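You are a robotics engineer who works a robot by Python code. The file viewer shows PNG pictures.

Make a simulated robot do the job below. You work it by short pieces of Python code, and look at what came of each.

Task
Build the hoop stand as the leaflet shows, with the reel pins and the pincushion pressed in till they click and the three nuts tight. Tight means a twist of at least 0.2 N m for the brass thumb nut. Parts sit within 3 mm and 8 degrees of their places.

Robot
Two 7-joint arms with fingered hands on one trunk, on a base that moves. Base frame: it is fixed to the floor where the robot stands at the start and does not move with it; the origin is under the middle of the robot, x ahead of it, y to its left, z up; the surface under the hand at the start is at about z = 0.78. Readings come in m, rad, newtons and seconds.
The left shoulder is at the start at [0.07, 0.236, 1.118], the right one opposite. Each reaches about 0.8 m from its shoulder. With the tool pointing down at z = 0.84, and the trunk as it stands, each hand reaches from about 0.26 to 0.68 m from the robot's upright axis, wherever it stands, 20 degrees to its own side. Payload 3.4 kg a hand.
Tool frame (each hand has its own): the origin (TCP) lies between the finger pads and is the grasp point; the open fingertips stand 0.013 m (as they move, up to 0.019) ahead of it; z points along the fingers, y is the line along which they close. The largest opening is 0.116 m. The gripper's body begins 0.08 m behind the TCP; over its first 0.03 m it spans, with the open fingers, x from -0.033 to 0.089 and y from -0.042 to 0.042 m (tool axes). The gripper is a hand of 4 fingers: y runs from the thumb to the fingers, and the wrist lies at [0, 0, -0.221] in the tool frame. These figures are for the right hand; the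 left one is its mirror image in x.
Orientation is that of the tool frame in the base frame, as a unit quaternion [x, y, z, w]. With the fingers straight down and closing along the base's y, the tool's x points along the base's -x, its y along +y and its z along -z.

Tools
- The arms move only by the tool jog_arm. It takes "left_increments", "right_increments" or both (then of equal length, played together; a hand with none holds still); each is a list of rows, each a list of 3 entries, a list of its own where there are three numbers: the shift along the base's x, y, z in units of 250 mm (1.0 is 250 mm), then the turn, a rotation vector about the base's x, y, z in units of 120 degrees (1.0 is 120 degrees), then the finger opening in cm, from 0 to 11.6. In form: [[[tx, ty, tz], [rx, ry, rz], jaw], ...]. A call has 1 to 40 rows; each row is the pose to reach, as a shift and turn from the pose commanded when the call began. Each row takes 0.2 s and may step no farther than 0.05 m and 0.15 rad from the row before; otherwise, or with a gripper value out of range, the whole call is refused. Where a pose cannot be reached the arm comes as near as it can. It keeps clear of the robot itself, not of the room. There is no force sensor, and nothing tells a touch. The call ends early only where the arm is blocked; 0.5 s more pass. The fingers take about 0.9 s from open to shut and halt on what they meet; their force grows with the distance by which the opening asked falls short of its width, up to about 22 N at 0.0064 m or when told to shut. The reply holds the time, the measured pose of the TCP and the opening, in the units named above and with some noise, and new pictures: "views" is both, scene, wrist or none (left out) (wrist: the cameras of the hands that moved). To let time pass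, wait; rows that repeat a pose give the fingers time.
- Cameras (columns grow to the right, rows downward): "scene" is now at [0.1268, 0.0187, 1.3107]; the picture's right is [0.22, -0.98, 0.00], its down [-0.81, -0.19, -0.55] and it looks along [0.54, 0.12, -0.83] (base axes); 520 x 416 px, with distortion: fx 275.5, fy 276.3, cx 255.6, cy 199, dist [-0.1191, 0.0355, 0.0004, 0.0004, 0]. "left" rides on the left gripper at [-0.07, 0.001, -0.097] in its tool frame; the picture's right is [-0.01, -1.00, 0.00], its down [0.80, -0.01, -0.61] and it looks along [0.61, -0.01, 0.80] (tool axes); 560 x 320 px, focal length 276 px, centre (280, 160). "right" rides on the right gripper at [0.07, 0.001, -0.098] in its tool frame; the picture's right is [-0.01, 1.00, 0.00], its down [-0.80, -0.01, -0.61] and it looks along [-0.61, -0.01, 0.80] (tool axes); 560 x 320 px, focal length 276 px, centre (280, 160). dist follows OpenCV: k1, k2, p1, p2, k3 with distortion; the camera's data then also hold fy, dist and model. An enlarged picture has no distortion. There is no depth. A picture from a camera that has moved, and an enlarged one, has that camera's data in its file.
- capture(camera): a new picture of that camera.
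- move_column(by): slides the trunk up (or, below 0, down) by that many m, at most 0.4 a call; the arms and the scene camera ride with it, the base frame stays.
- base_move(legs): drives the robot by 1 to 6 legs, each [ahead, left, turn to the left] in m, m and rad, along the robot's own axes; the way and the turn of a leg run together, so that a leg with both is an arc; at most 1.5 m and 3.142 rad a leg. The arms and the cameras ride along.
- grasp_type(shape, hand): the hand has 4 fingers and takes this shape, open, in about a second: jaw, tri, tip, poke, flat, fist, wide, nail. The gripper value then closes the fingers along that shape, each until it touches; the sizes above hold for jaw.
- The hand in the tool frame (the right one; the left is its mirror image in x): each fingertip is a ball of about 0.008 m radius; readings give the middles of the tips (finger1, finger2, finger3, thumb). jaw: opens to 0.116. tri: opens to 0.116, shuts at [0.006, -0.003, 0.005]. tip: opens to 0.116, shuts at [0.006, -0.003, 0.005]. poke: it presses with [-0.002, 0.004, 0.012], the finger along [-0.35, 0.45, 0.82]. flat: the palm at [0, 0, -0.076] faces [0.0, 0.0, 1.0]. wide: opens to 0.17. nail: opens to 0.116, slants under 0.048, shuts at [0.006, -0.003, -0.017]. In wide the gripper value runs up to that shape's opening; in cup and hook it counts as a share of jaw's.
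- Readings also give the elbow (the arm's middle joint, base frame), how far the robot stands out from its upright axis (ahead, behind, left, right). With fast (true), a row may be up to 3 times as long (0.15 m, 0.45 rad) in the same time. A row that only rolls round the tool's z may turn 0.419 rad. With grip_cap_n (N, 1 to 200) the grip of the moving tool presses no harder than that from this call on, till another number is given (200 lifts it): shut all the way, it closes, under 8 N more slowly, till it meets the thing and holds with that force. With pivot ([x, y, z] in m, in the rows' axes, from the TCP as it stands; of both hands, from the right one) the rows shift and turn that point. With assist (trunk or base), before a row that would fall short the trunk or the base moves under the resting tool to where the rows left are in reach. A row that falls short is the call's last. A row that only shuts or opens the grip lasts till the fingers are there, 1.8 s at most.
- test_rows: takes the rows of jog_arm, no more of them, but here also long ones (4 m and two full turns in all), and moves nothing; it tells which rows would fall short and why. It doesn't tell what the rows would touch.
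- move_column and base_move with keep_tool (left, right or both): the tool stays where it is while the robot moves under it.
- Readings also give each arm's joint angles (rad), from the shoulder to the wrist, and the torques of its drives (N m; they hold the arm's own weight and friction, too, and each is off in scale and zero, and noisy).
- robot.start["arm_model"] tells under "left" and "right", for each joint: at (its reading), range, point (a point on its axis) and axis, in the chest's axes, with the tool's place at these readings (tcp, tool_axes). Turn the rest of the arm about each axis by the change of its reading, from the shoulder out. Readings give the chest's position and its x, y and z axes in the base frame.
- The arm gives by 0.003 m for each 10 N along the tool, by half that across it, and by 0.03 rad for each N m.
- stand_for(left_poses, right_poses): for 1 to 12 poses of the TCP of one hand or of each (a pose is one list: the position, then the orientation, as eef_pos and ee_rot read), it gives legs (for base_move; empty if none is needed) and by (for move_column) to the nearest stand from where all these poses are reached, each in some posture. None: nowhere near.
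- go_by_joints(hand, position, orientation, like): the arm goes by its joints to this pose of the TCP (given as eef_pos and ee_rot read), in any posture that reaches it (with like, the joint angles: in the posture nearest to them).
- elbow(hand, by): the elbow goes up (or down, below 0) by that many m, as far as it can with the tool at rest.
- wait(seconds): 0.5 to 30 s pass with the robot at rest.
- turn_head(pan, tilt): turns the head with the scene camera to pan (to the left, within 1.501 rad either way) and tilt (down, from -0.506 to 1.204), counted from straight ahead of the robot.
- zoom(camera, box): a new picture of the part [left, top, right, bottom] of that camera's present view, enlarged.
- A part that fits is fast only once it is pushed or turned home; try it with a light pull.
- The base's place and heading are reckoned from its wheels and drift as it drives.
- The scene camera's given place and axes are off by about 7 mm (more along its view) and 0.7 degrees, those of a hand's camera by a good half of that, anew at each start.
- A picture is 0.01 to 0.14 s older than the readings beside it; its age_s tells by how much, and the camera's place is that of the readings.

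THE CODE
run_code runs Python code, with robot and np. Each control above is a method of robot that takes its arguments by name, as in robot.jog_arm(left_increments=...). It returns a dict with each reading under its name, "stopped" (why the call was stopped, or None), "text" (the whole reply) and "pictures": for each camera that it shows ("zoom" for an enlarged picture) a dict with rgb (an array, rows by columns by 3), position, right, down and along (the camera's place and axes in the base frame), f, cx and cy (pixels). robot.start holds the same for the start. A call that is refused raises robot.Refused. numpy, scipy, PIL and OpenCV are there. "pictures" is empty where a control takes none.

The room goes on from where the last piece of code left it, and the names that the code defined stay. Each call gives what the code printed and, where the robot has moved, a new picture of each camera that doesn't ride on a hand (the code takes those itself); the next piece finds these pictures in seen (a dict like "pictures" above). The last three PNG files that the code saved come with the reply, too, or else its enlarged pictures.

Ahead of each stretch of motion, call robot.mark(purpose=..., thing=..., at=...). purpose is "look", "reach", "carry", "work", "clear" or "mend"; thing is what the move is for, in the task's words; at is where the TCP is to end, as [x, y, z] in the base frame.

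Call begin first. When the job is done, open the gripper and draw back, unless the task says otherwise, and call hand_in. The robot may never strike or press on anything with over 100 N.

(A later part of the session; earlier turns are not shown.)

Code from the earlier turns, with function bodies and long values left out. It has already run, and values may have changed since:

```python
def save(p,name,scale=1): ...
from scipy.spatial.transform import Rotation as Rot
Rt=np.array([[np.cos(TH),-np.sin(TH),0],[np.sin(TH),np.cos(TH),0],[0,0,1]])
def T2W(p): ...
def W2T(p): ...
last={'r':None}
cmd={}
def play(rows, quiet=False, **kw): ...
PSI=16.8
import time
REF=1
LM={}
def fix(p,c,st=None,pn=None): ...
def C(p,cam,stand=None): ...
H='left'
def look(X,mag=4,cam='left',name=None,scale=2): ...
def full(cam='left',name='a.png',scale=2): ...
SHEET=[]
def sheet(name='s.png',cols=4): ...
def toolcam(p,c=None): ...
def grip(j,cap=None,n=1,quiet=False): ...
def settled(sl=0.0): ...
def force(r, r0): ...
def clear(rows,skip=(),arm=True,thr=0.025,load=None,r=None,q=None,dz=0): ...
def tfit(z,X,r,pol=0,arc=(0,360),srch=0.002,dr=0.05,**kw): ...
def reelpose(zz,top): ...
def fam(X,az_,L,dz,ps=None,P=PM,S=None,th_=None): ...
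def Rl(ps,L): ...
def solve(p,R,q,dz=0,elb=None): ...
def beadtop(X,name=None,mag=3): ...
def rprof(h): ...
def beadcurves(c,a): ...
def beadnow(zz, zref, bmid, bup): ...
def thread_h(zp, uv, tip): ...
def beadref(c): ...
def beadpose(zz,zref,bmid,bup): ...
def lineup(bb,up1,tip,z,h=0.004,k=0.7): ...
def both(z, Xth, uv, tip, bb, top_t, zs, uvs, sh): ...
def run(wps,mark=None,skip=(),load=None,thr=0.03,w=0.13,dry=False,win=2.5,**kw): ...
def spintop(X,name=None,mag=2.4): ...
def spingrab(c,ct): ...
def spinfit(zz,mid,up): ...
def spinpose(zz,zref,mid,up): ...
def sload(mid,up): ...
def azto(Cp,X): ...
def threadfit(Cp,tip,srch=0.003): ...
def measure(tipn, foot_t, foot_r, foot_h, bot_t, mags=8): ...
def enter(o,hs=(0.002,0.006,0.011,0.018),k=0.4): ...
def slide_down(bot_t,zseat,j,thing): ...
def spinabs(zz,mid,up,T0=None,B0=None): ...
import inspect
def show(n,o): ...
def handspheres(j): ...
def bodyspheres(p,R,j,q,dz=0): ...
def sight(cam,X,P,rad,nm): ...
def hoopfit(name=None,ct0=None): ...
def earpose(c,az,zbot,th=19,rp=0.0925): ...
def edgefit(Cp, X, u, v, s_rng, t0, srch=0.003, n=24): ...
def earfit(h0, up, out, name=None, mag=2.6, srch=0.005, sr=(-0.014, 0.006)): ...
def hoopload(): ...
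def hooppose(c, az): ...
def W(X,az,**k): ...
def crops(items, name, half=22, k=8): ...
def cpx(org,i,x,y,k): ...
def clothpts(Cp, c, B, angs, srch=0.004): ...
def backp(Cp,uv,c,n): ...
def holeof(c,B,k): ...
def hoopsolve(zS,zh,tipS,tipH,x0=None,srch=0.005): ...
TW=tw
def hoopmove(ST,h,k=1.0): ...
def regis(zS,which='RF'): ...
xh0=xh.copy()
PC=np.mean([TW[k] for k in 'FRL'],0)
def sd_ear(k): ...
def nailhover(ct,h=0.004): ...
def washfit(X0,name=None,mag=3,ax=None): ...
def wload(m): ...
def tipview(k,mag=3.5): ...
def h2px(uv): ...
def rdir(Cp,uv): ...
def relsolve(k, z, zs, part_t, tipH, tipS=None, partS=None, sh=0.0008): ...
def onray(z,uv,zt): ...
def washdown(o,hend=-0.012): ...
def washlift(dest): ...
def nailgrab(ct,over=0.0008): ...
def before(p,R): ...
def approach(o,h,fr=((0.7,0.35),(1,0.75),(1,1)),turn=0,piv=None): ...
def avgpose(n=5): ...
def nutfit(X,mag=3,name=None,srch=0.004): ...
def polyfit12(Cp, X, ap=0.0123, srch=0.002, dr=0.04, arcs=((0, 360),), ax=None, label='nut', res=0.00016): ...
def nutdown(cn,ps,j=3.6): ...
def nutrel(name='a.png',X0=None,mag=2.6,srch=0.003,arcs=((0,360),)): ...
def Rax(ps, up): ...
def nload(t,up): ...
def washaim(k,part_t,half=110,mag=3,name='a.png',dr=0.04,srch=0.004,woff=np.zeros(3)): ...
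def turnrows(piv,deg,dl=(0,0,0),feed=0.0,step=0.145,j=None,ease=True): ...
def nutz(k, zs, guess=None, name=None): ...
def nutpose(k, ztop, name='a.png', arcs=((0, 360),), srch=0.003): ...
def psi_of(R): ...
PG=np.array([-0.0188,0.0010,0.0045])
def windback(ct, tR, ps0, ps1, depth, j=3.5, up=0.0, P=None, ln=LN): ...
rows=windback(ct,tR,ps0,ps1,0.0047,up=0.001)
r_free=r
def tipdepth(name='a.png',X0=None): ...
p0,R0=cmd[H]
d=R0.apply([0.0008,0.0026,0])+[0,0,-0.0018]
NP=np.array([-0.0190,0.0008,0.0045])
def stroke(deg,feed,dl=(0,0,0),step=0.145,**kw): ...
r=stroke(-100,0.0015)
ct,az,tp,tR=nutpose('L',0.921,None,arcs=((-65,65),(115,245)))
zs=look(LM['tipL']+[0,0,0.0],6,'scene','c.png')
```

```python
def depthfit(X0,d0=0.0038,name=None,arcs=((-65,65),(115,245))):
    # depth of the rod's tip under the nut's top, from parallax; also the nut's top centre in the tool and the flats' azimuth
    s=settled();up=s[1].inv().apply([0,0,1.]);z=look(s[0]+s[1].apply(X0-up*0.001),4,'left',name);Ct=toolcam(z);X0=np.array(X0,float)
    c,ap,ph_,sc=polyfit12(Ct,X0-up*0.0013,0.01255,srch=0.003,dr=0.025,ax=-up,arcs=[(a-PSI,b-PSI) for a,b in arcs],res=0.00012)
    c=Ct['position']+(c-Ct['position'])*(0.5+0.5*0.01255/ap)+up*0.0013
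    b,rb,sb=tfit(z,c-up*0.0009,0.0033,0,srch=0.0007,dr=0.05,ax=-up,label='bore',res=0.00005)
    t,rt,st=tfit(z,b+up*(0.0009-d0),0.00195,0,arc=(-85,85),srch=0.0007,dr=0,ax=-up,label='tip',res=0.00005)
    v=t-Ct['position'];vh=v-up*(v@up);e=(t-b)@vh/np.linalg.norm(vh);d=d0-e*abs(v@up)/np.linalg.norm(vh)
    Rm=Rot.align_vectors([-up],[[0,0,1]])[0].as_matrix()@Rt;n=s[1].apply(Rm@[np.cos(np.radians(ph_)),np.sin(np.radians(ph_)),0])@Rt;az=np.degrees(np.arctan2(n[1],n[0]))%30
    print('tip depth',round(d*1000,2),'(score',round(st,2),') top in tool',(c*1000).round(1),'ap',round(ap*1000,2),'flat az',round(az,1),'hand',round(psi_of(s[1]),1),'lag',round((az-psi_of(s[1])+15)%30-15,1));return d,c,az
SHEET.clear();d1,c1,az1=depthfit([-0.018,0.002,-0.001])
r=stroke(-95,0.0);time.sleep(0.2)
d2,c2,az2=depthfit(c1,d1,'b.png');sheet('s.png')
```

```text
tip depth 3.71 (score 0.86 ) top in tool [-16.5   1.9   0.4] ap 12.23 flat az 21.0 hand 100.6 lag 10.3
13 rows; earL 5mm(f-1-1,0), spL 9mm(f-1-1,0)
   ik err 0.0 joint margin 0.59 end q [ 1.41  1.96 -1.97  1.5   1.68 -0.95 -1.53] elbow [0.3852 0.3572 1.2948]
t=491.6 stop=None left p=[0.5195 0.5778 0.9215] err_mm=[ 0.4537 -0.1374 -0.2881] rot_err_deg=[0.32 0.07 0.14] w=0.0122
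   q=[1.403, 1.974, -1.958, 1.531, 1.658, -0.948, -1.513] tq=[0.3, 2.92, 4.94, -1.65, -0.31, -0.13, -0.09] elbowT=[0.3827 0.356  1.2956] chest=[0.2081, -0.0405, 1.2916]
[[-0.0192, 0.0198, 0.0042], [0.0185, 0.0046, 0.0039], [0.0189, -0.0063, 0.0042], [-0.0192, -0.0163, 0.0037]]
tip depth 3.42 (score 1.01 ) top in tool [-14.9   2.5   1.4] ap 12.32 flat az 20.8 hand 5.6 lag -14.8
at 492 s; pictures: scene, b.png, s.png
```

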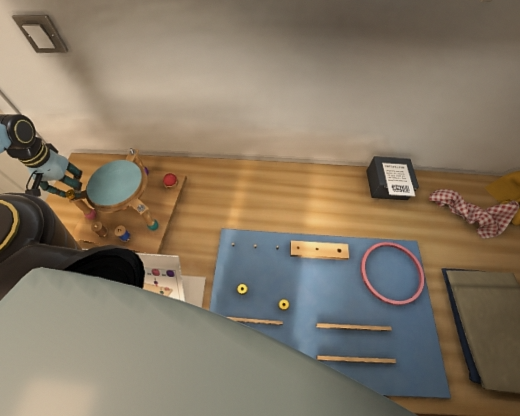

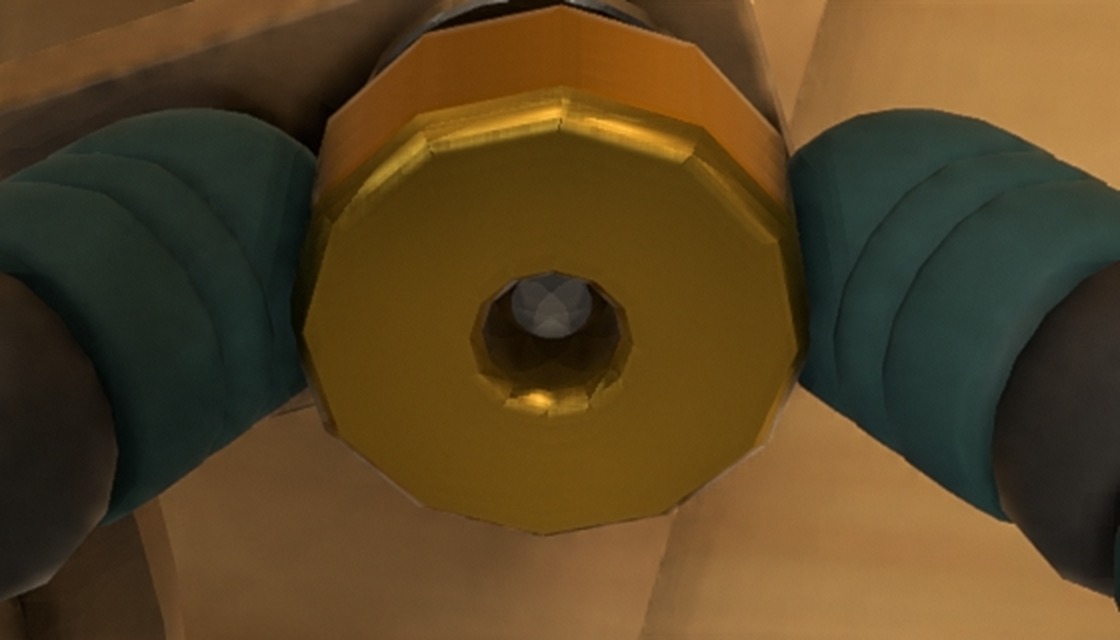

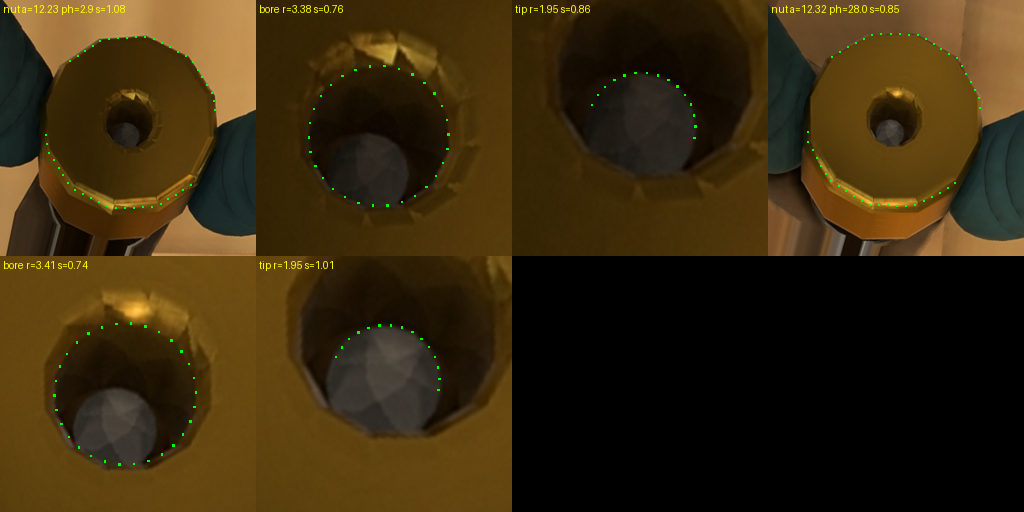

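```python
r=grip(3.4);time.sleep(0.3)
SHEET.clear();d3,c3,az3=depthfit([-0.017,0.002,0.0],d2,'b.png',arcs=((0,360),));sheet('s.png')
zs=look(LM['tipL']+[0,0,0.0],6,'scene','c.png');zt=nutz('L',zs,0.922)
ct,az,tp,tR=nutpose('L',0.9222)
```

```text
t=492.8 stop=None left p=[0.5191 0.5786 0.9218] err_mm=[0.0537 0.6626 0.0119] rot_err_deg=[0.43 0.09 0.25] w=0.0334
   q=[1.401, 1.976, -1.955, 1.532, 1.656, -0.951, -1.511] tq=[0.47, 2.1, 5.03, -0.69, -0.01, 0.04, 0.0] elbowT=[0.381  0.3565 1.2968] chest=[0.2076, -0.0403, 1.2916]
   tips [[-0.0191, 0.0258, 0.0045], [0.0191, 0.0251, 0.005], [0.0193, -0.0245, 0.0054], [-0.0187, -0.0253, 0.0044]]
tip depth 3.48 (score 1.02 ) top in tool [-16.4   3.2  -0.1] ap 12.6 flat az 18.5 hand 5.8 lag 12.7
nut top z 0.9222 sideways mm 1.12 score 0.38
nut top in tool [-16.05   3.17   0.69] T [0.6475 0.4009 0.9222] apothem 12.61 flat az 18.1 score 0.86
at 493 s; pictures: scene, s.png, c.png, a.png
```

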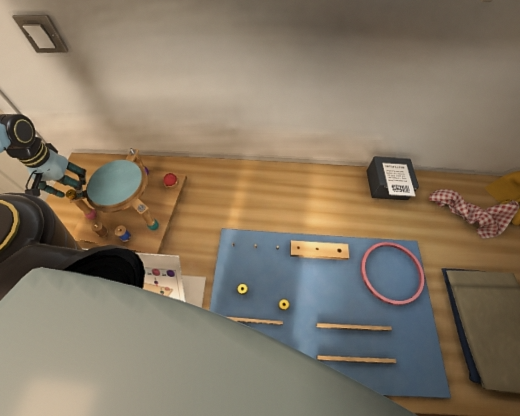

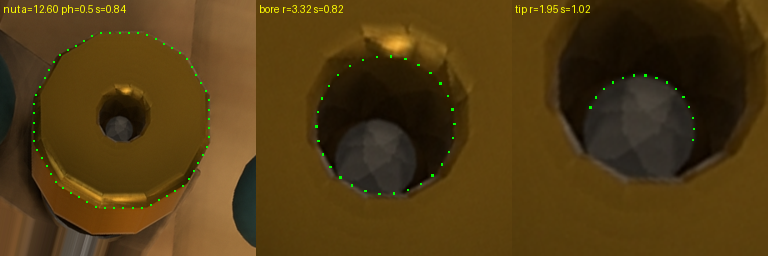

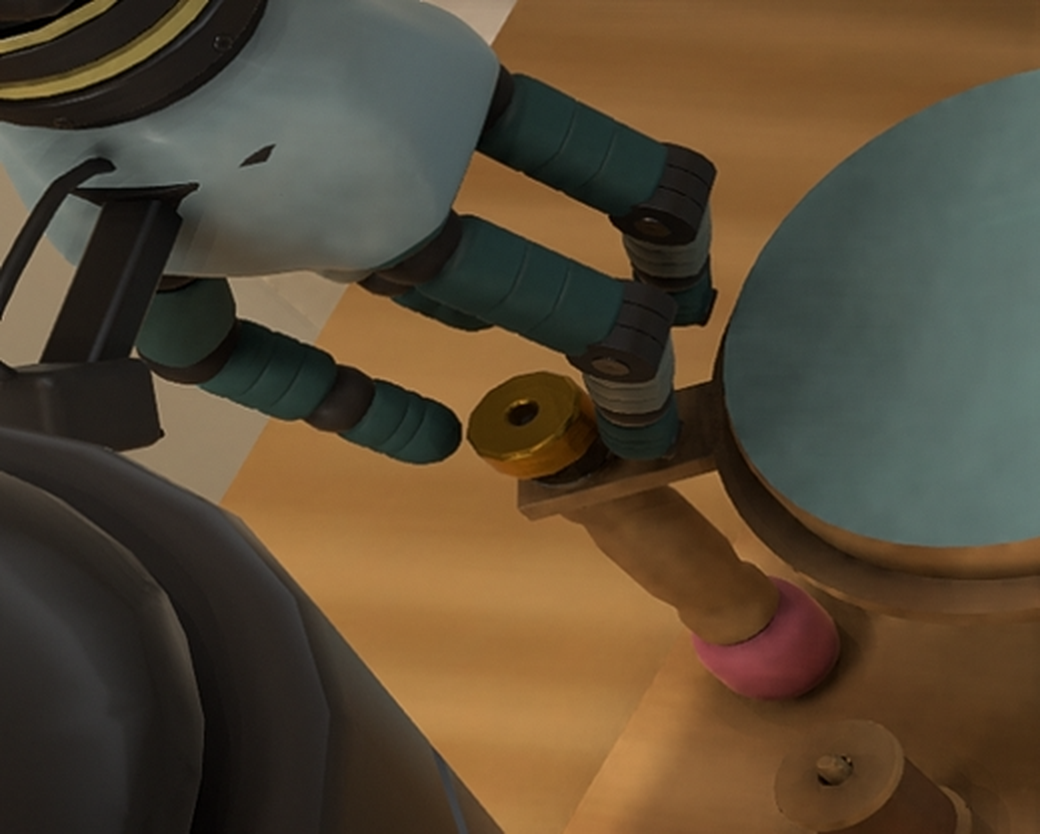

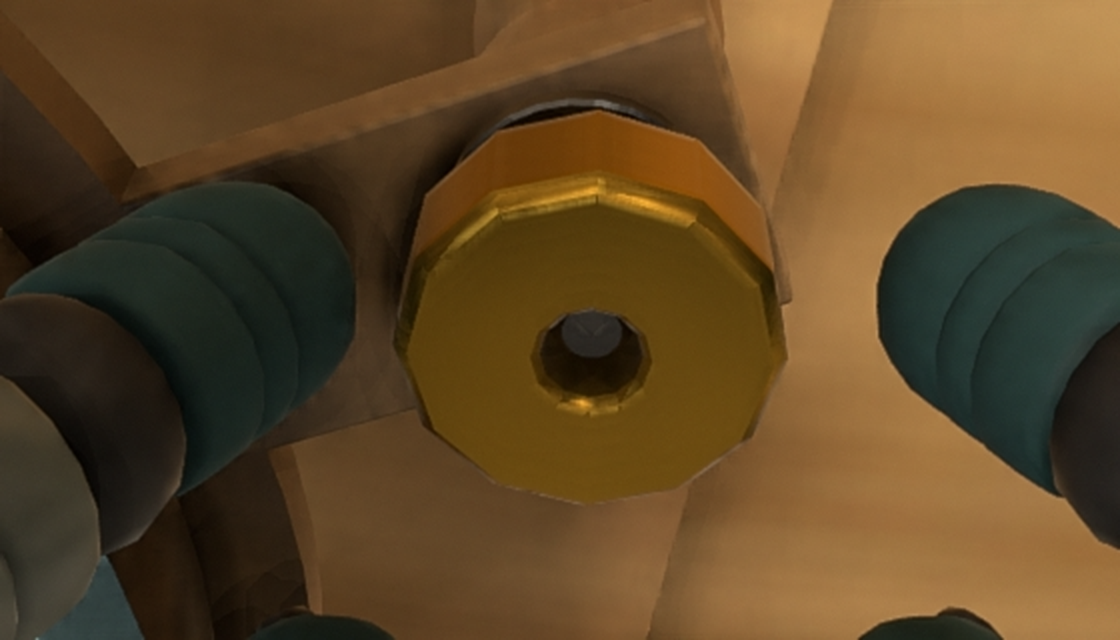

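```python
PV=np.array([-0.0198,-0.0002,0.0045])
def arcrows(p0,R0,deg,j,dl=np.zeros(3),feed=0.0,step=0.29,piv=None):
    piv=PV if piv is None else piv;X=p0+R0.apply(piv);A=np.radians(abs(deg));n=max(2,int(np.ceil(A/step+0.9)));w=np.ones(n)
    if n>2: w[0]=w[-1]=0.55
    s=np.cumsum(w)/w.sum();rows=[]
    for i,k in enumerate(s):
        R=Rot.from_rotvec([0,0,np.radians(deg)*k])*R0;rows.append((X+np.array(dl)*min(1,(i+1)/2)-[0,0,feed*k]-R.apply(piv),R,j))
    return rows
def centring(ct,depth=0.0042):
    R=cmd[H][1];return R.apply(ct-PG)-[0,0,depth]
ct=(c3+ct)/2;dl=centring(ct);print(dl@Rt*1000)
rows=arcrows(*cmd[H],217-psi_of(cmd[H][1]),3.5,dl);clear(rows,skip=('rodL','wL','nutL'),thr=0.012)
```

```text
[ 2.4225 -1.9619  0.2283]
14 rows; earL 5mm(f-11,0), hoop 6mm(f1-1,13), flange 7mm(f-11,1)
   ik err 0.0 joint margin 0.61 end q [ 1.31  1.95 -1.91  1.52  1.77 -1.07  2.13] elbow [0.3903 0.3569 1.3026]
at 493 s; pictures: none, as the robot has not moved
```

```python
robot.mark(purpose='work',thing='brass thumb nut',at=[float(x) for x in rows[-1][0]])
r=play({H:rows},fast=True);time.sleep(0.4);r_free=r
SHEET.clear();d,ct,az=depthfit(PG-[0,0,0.0042],d3,'b.png',arcs=((0,360),))
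```

```text
t=496.1 stop=None left p=[0.4916 0.5537 0.9219] err_mm=[-0.7544 -0.4097 -0.1163] rot_err_deg=[-0.44  0.12  0.26] w=0.0351
   q=[1.309, 1.969, -1.894, 1.536, 1.772, -1.086, 2.138] tq=[0.0, 3.24, 4.82, -0.67, 0.08, 0.03, -0.01] elbowT=[0.3886 0.3596 1.303 ] chest=[0.2073, -0.0406, 1.2897]
tip depth 3.49 (score 0.72 ) top in tool [-18.2   0.7  -0.1] ap 12.66 flat az 18.5 hand -142.7 lag 11.2
at 496 s; pictures: scene, b.png
```

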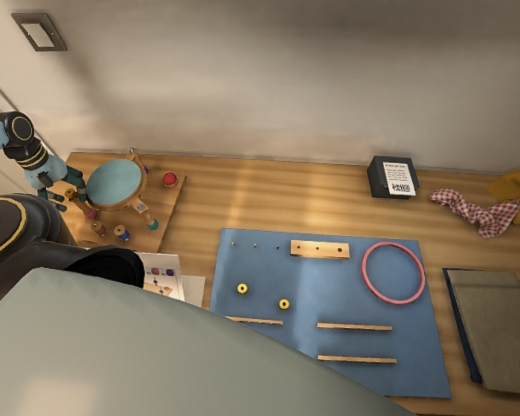

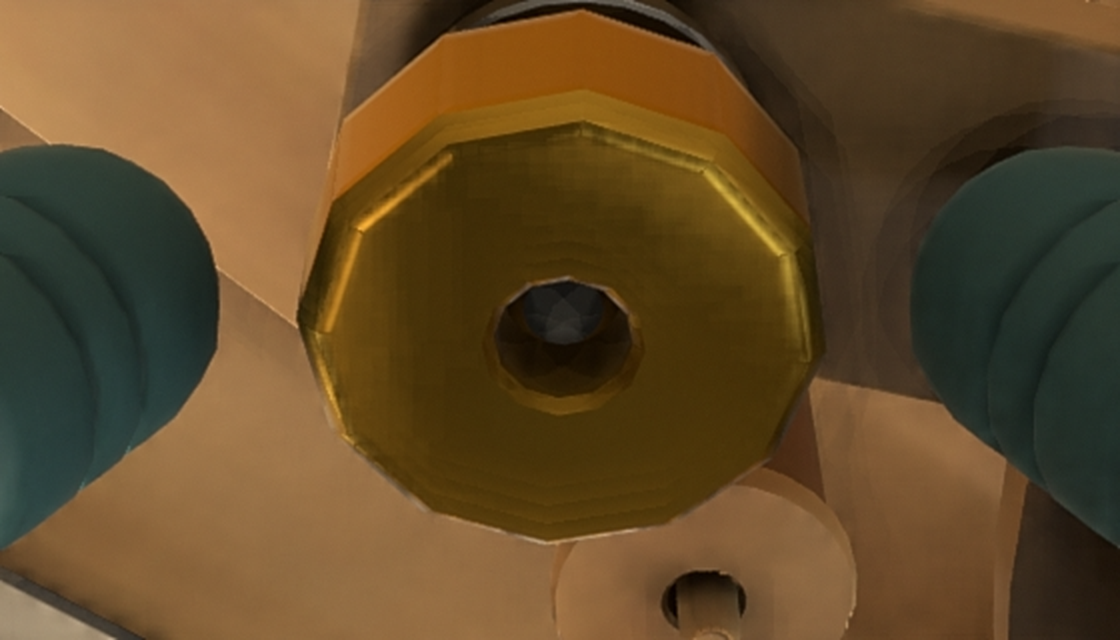

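```python
def fwd(ct,ps_end,cap=9,step=0.29,jo=3.5,opened=True,depth=0.0042):
    p0,R0=cmd[H];dl=centring(ct,depth);deg=-((psi_of(R0)-ps_end)%360);rows=[]
    if np.linalg.norm(dl)>0.0009: p0=p0+dl*0.9;rows.append((p0,R0,3.1))
    rows+=[(p0,R0,0)]+arcrows(p0,R0,deg,0,feed=abs(deg)/360*0.001,step=step)
    robot.mark(purpose='work',thing='brass thumb nut',at=[float(x) for x in rows[-1][0]])
    r=play({H:rows},fast=step>0.15,grip_cap_n=cap,quiet=True);tq=r['left_joint torques'];ft=np.array(r['left_fingertips'])
    print('t',r['time_s'],'turned',round(deg),'stop',r['stopped'],'tq5-7',tq[4:],'near tips',(ft[[0,3]]*1000).round(1).tolist())
    if opened: r=grip(jo,quiet=True)
    return r
def back(ct,ps_hi,jo=3.5,k=0.6,depth=0.0042):
    p0,R0=cmd[H];rows=arcrows(p0,R0,(ps_hi-psi_of(R0))%360,jo,centring(ct,depth)*k)
    robot.mark(purpose='work',thing='brass thumb nut',at=[float(x) for x in rows[-1][0]])
    r=play({H:rows},fast=True,quiet=True);time.sleep(0.2);return r
ALL=((0,360),)
r=fwd(ct,10);SHEET.clear();d,ct,az=depthfit(PG-[0,0,0.0042],d-0.00055,'b.png',arcs=ALL)
```

```text
t 500.0 turned -207 stop None tq5-7 [0.53, 0.15, -0.03] near tips [[-18.5, 17.1, 4.5], [-19.5, -18.2, 4.7]]
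tip depth 2.96 (score 1.15 ) top in tool [-17.8  -1.6  -0.6] ap 12.83 flat az 21.5 hand 9.9 lag 11.6
at 501 s; pictures: scene, b.png
```

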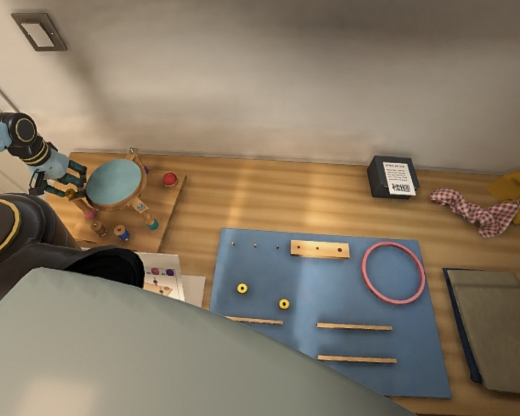

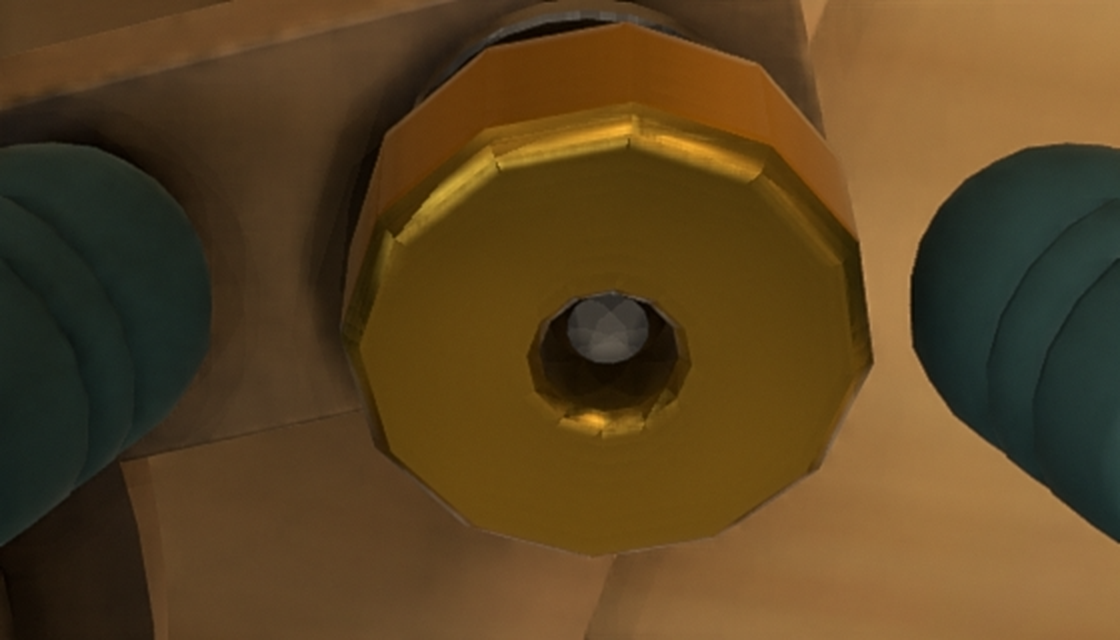

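```python
PV=np.array([-0.0196,0.0002,0.0045])
def cycles(n,ps_hi,ps_lo,dstop=0.0007):
    global d,ct,az
    for i in range(n):
        if d<dstop: break
        r=back(ct,ps_hi);SHEET.clear();d0,ct,az0=depthfit(PG-[0,0,0.0042],d,None,arcs=ALL)
        if r['stopped'] or np.abs(ct[:2]-PG[:2]).max()>0.004: print('check');break
        ps=psi_of(cmd[H][1]);r=fwd(ct,ps_lo);SHEET.clear();dexp=d-((ps-ps_lo)%360)/360*0.001;d,ct,az=depthfit(PG-[0,0,0.0042],dexp,'b.png',arcs=ALL)
        slip=(az-(az0-(ps-ps_lo))+15)%30-15;print('   slip mod 30',round(slip,1))
        if r['stopped'] or abs(d-dexp)>0.0003: print('check');break
cycles(4,217,10)
zS=look(PC+[0,0,-0.005],5.6,'scene','c.png');Cs=fix(C(zS,'scene',REF),np.zeros(6),None,xh0[12:18]);org=crops([(Cs,TW[k],k) for k in 'FR'],'a.png',22,10)
```

```text
tip depth 3.01 (score 0.74 ) top in tool [-16.    0.9   0.1] ap 12.68 flat az 21.4 hand -143.0 lag 14.5
t 508.6 turned -207 stop None tq5-7 [0.34, -0.22, 0.0] near tips [[-19.1, 17.4, 3.7], [-18.9, -18.8, 4.4]]
tip depth 2.58 (score 1.22 ) top in tool [-17.4  -0.6   0.4] ap 12.55 flat az 27.6 hand 9.8 lag -12.3
   slip mod 30 3.1
tip depth 2.63 (score 0.82 ) top in tool [-17.5   0.7   0. ] ap 12.66 flat az 28.2 hand -143.0 lag -8.8
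t 517.2 turned -207 stop None tq5-7 [0.08, -0.81, -0.05] near tips [[-18.6, 18.7, 4.1], [-19.5, -18.3, 3.5]]
tip depth 2.18 (score 1.24 ) top in tool [-15.9   0.3   2.1] ap 12.14 flat az 6.1 hand 10.0 lag -3.9
   slip mod 30 4.9
tip depth 2.21 (score 0.92 ) top in tool [-17.5   0.3  -0.2] ap 12.73 flat az 5.6 hand -142.7 lag -1.7
t 525.8 turned -207 stop None tq5-7 [0.32, 0.49, -0.02] near tips [[-19.8, 18.4, 4.3], [-18.7, -16.7, 4.4]]
tip depth 1.76 (score 1.33 ) top in tool [-17.2  -0.5   0.1] ap 12.65 flat az 8.1 hand 9.7 lag -1.6
   slip mod 30 -0.5
tip depth 1.77 (score 1.0 ) top in tool [-17.5   0.8  -0.4] ap 12.78 flat az 8.0 hand -142.9 lag 0.9
t 534.5 turned -207 stop None tq5-7 [0.25, 0.69, -0.03] near tips [[-18.6, 18.2, 3.7], [-19.5, -18.0, 4.8]]
tip depth 1.34 (score 1.4 ) top in tool [-18.5  -0.4   0. ] ap 12.63 flat az 8.8 hand 10.0 lag -1.3
   slip mod 30 -2.2
at 536 s; pictures: scene, b.png, c.png, a.png
```

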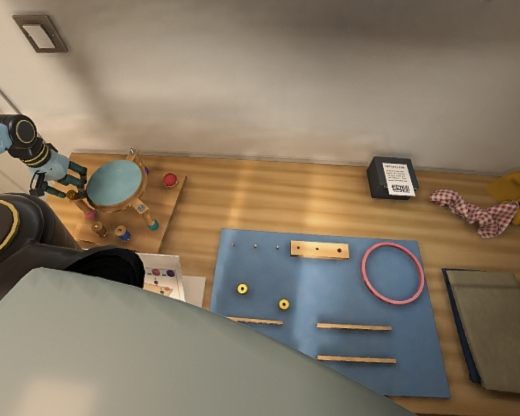

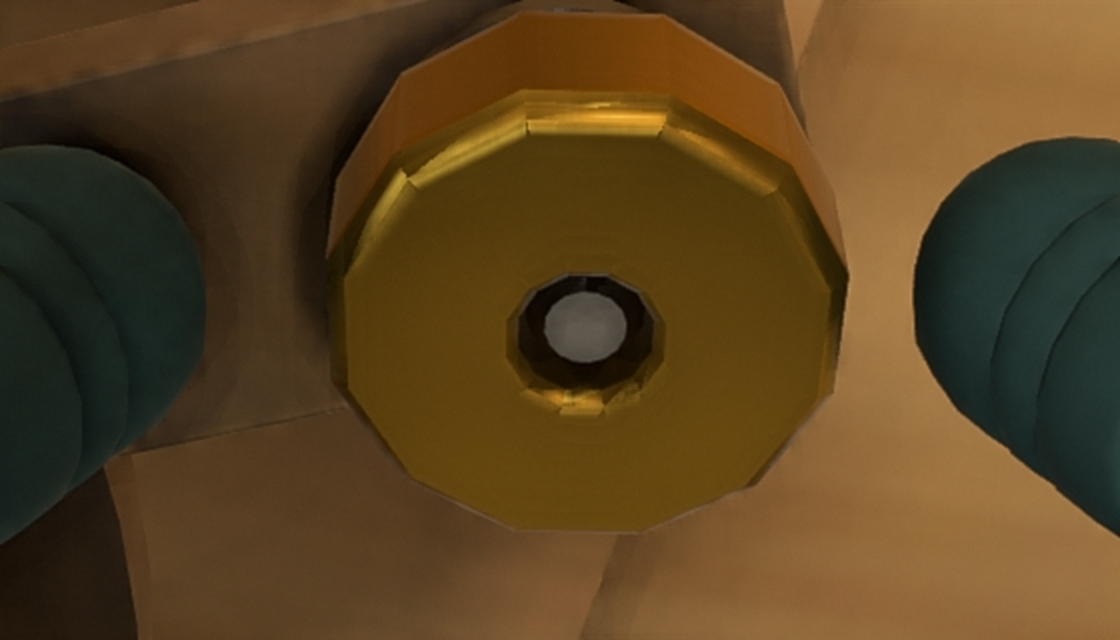

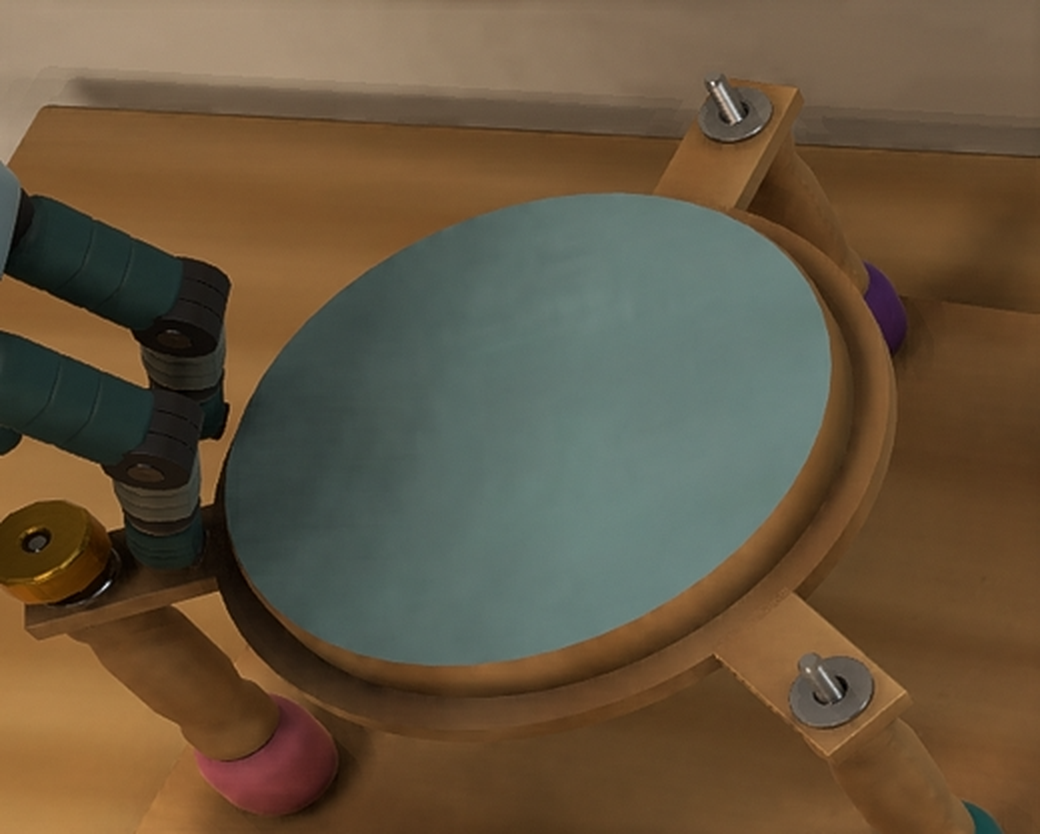

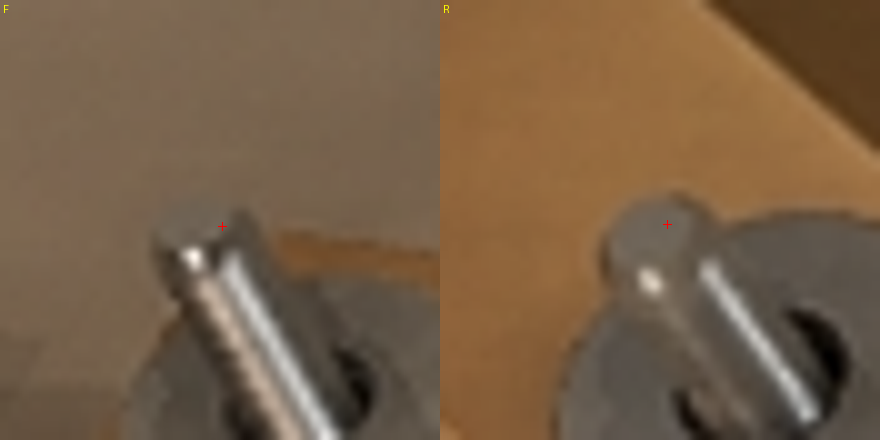

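```python
RATE=0.00075
def cycles(n,ps_hi,ps_lo,dstop=-0.002):
    global d,ct,az
    for i in range(n):
        if d<dstop: break
        r=back(ct,ps_hi);SHEET.clear();d0,ct,az0=depthfit(PG-[0,0,0.0042],d,None,arcs=ALL)
        if r['stopped'] or np.abs(ct[:2]-PG[:2]).max()>0.004: print('check');break
        ps=psi_of(cmd[H][1]);r=fwd(ct,ps_lo,opened=False);tq=r['left_joint torques'][6];dexp=d-((ps-ps_lo)%360)/360*RATE
        if abs(tq)>0.1: print('torque');SHEET.clear();d,ct,az=depthfit(PG-[0,0,0.0042],dexp,'b.png');return
        r=grip(3.5,quiet=True);SHEET.clear();d,ct,az=depthfit(PG-[0,0,0.0042],dexp,'b.png',arcs=ALL)
        slip=(az-(az0-(ps-ps_lo))+15)%30-15;print('   slip mod 30',round(slip,1))
        if r['stopped'] or abs(d-dexp)>0.00015 or abs(slip)>8: print('check');break
cycles(4,217,10)
```

```text
tip depth 1.37 (score 1.13 ) top in tool [-17.8   0.5   0.2] ap 12.61 flat az 8.9 hand -143.1 lag 2.0
t 543.1 turned -207 stop None tq5-7 [0.13, -0.3, -0.05] near tips [[-19.0, 17.4, 3.4], [-19.0, -17.4, 2.8]]
tip depth 0.92 (score 1.44 ) top in tool [-17.5   0.7  -0. ] ap 12.66 flat az 15.5 hand 10.1 lag 5.4
   slip mod 30 3.7
tip depth 0.99 (score 1.2 ) top in tool [-17.7   1.2   0.7] ap 12.47 flat az 15.6 hand -142.8 lag 8.3
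t 551.4 turned -207 stop None tq5-7 [-0.37, 0.36, -0.09] near tips [[-18.6, 17.8, 3.9], [-18.5, -18.3, 3.3]]
tip depth 0.53 (score 1.41 ) top in tool [-16.6   1.2   1.9] ap 12.17 flat az 9.5 hand 10.2 lag -0.6
   slip mod 30 -9.0
check
at 553 s; pictures: scene, b.png
```

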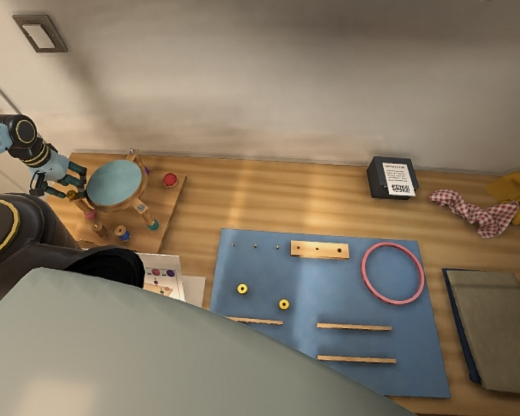

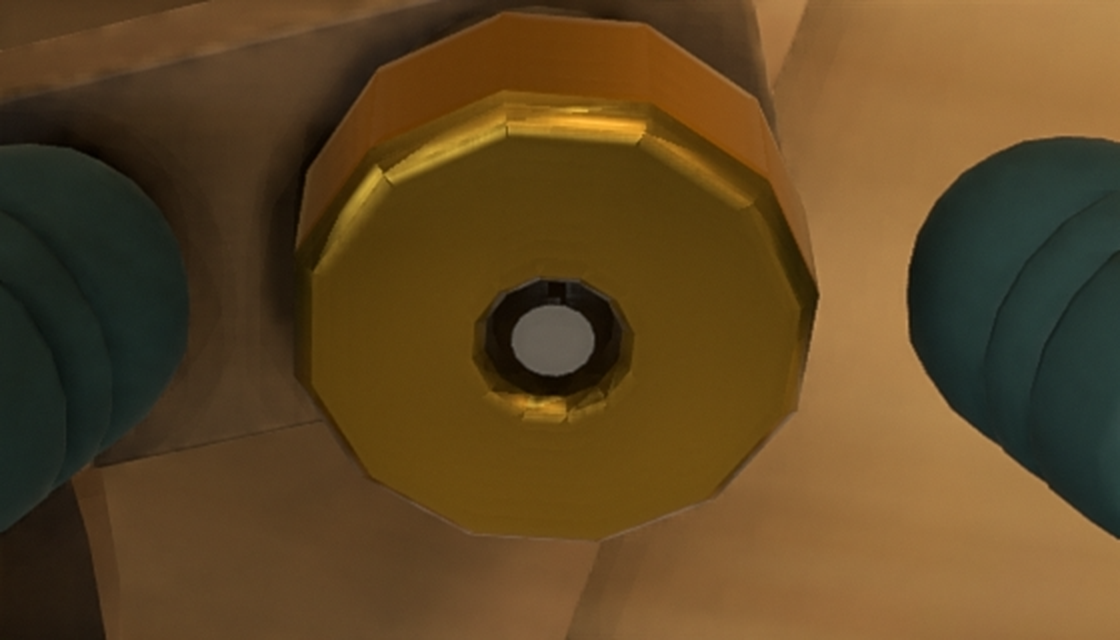

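```python
src=inspect.getsource(cycles).replace(" or abs(slip)>8"," or abs(slip)>13.5").replace("abs(tq)>0.1","abs(tq)>0.12");exec(src)
cycles(3,217,10)
```

```text
tip depth 0.68 (score 1.2 ) top in tool [-15.6   1.4  -0. ] ap 12.71 flat az 5.6 hand -143.0 lag -1.4
t 559.9 turned -207 stop None tq5-7 [0.33, -0.24, -0.03] near tips [[-19.8, 15.3, 4.3], [-18.9, -15.8, 4.6]]
tip depth 0.04 (score 1.5 ) top in tool [-17.9  -0.    0.1] ap 12.62 flat az 0.4 hand 9.9 lag -9.5
   slip mod 30 -8.1
tip depth 0.05 (score 1.25 ) top in tool [-17.4   1.7   0.2] ap 12.61 flat az 0.5 hand -143.1 lag -6.4
t 568.9 turned -207 stop None tq5-7 [0.04, -0.24, -0.04] near tips [[-18.5, 15.2, 4.2], [-19.0, -14.8, 4.6]]
tip depth -0.38 (score 1.43 ) top in tool [-15.1   1.2   2.3] ap 12.12 flat az 20.2 hand 10.2 lag 10.0
   slip mod 30 -13.3
tip depth -0.15 (score 1.21 ) top in tool [-17.7   1.1  -0.1] ap 12.7 flat az 17.5 hand -142.8 lag 10.3
t 577.8 turned -207 stop None tq5-7 [0.3, -1.55, -0.1] near tips [[-19.2, 1.7, 0.5], [-18.9, -6.1, 1.8]]
tip depth -1.75 (score 0.22 ) top in tool [-19.    1.8   1.6] ap 12.22 flat az 13.8 hand 9.8 lag 3.9
   slip mod 30 -6.7
check
at 579 s; pictures: scene, b.png
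```

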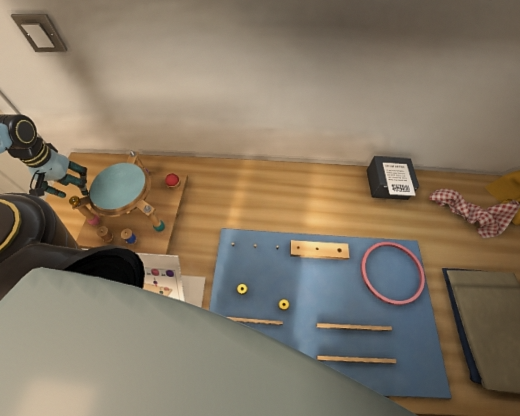

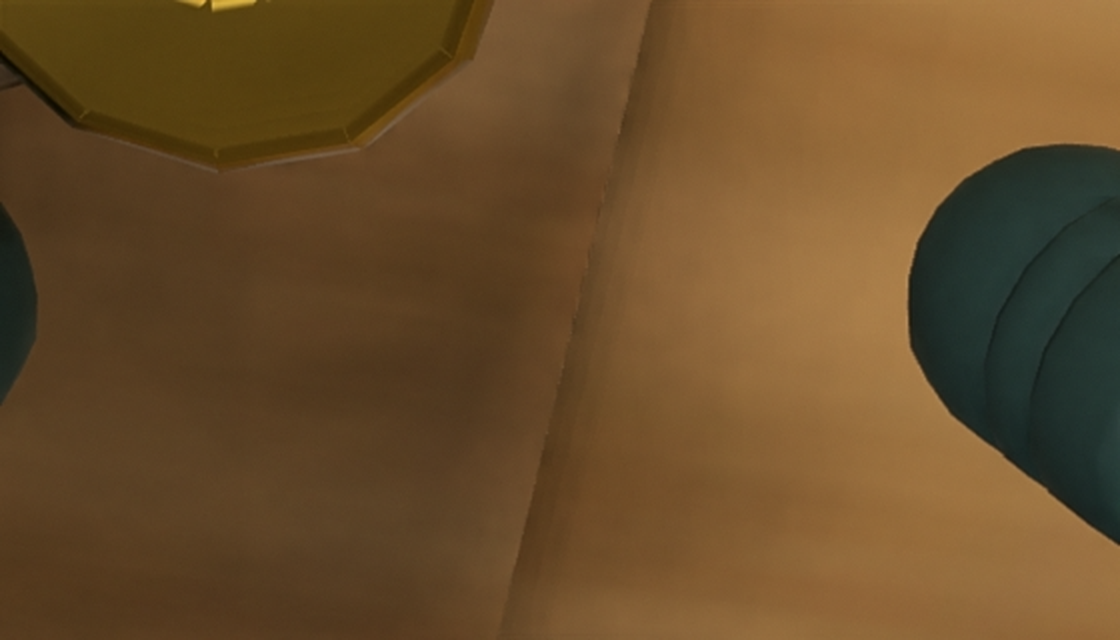

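```python
full('left','b.png');zS=look(PC+[0,0,-0.03],3.5,'scene','c.png');print(last['r']['left_fingertips'],last['r']['left_joint torques'])
z=look(T2W([0.625,0.385,0.918]),3,'left','a.png')
```

```text
[[-0.0194, 0.0343, 0.0056], [0.0186, 0.0251, 0.0037], [0.0191, -0.025, 0.0049], [-0.0179, -0.0267, 0.0055]] [-1.07, 3.65, 3.59, -0.51, -0.15, -0.69, -0.2]
at 579 s; pictures: b.png, c.png, a.png
```

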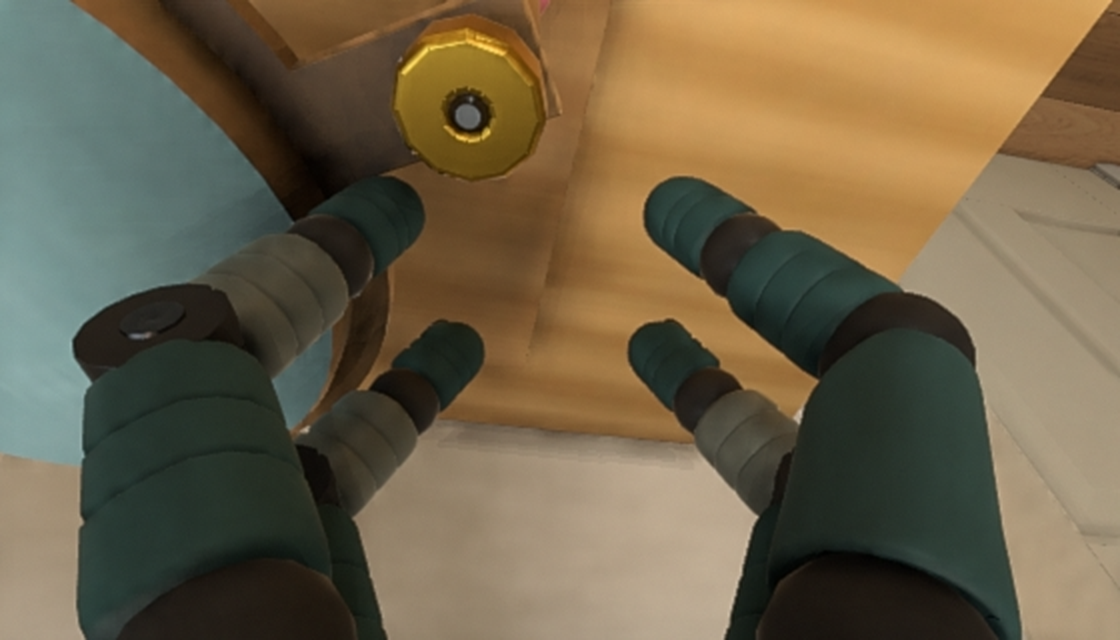

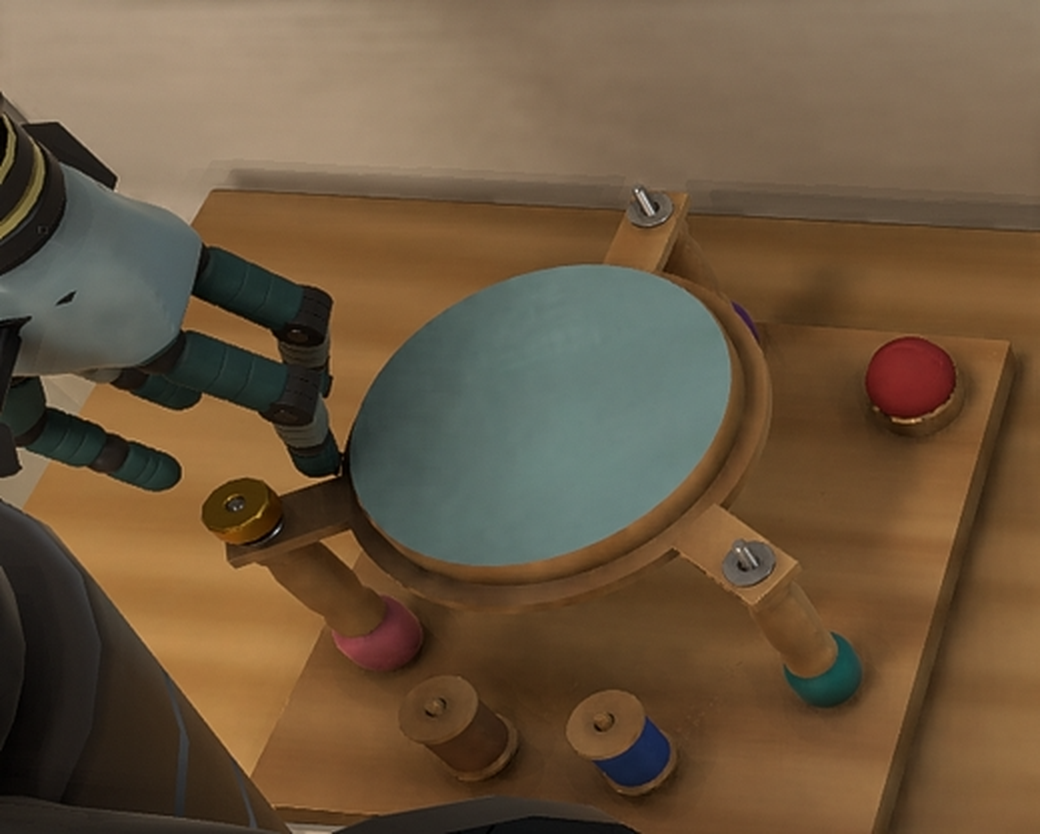

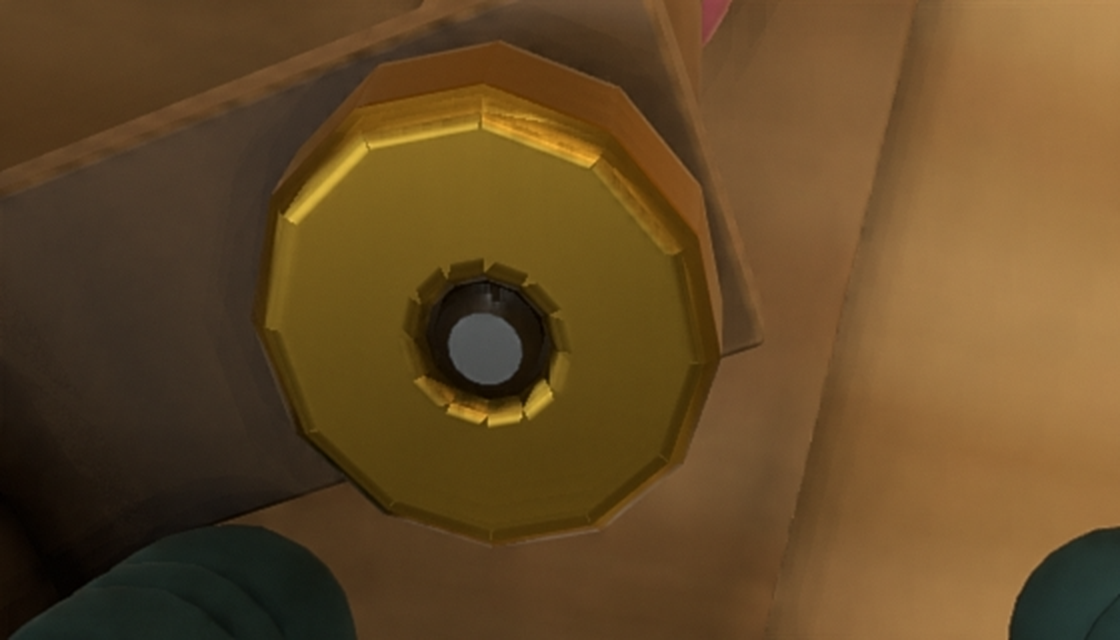

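```python
z=robot.zoom(camera='left',box=[130,60,250,150])['pictures']['zoom'];save(z,'a.png',2)
z=look(T2W([0.645,0.365,0.915]),6,'scene','b.png')
zS=look(T2W([0.68,0.28,0.915]),5,'scene','c.png');Cs=fix(C(zS,'scene',REF),np.zeros(6),None,xh0[12:18])
tp,tR=avgpose();print(W2T(tp))
```

```text
[0.667  0.4037 0.9193]
at 579 s; pictures: a.png, b.png, c.png
```

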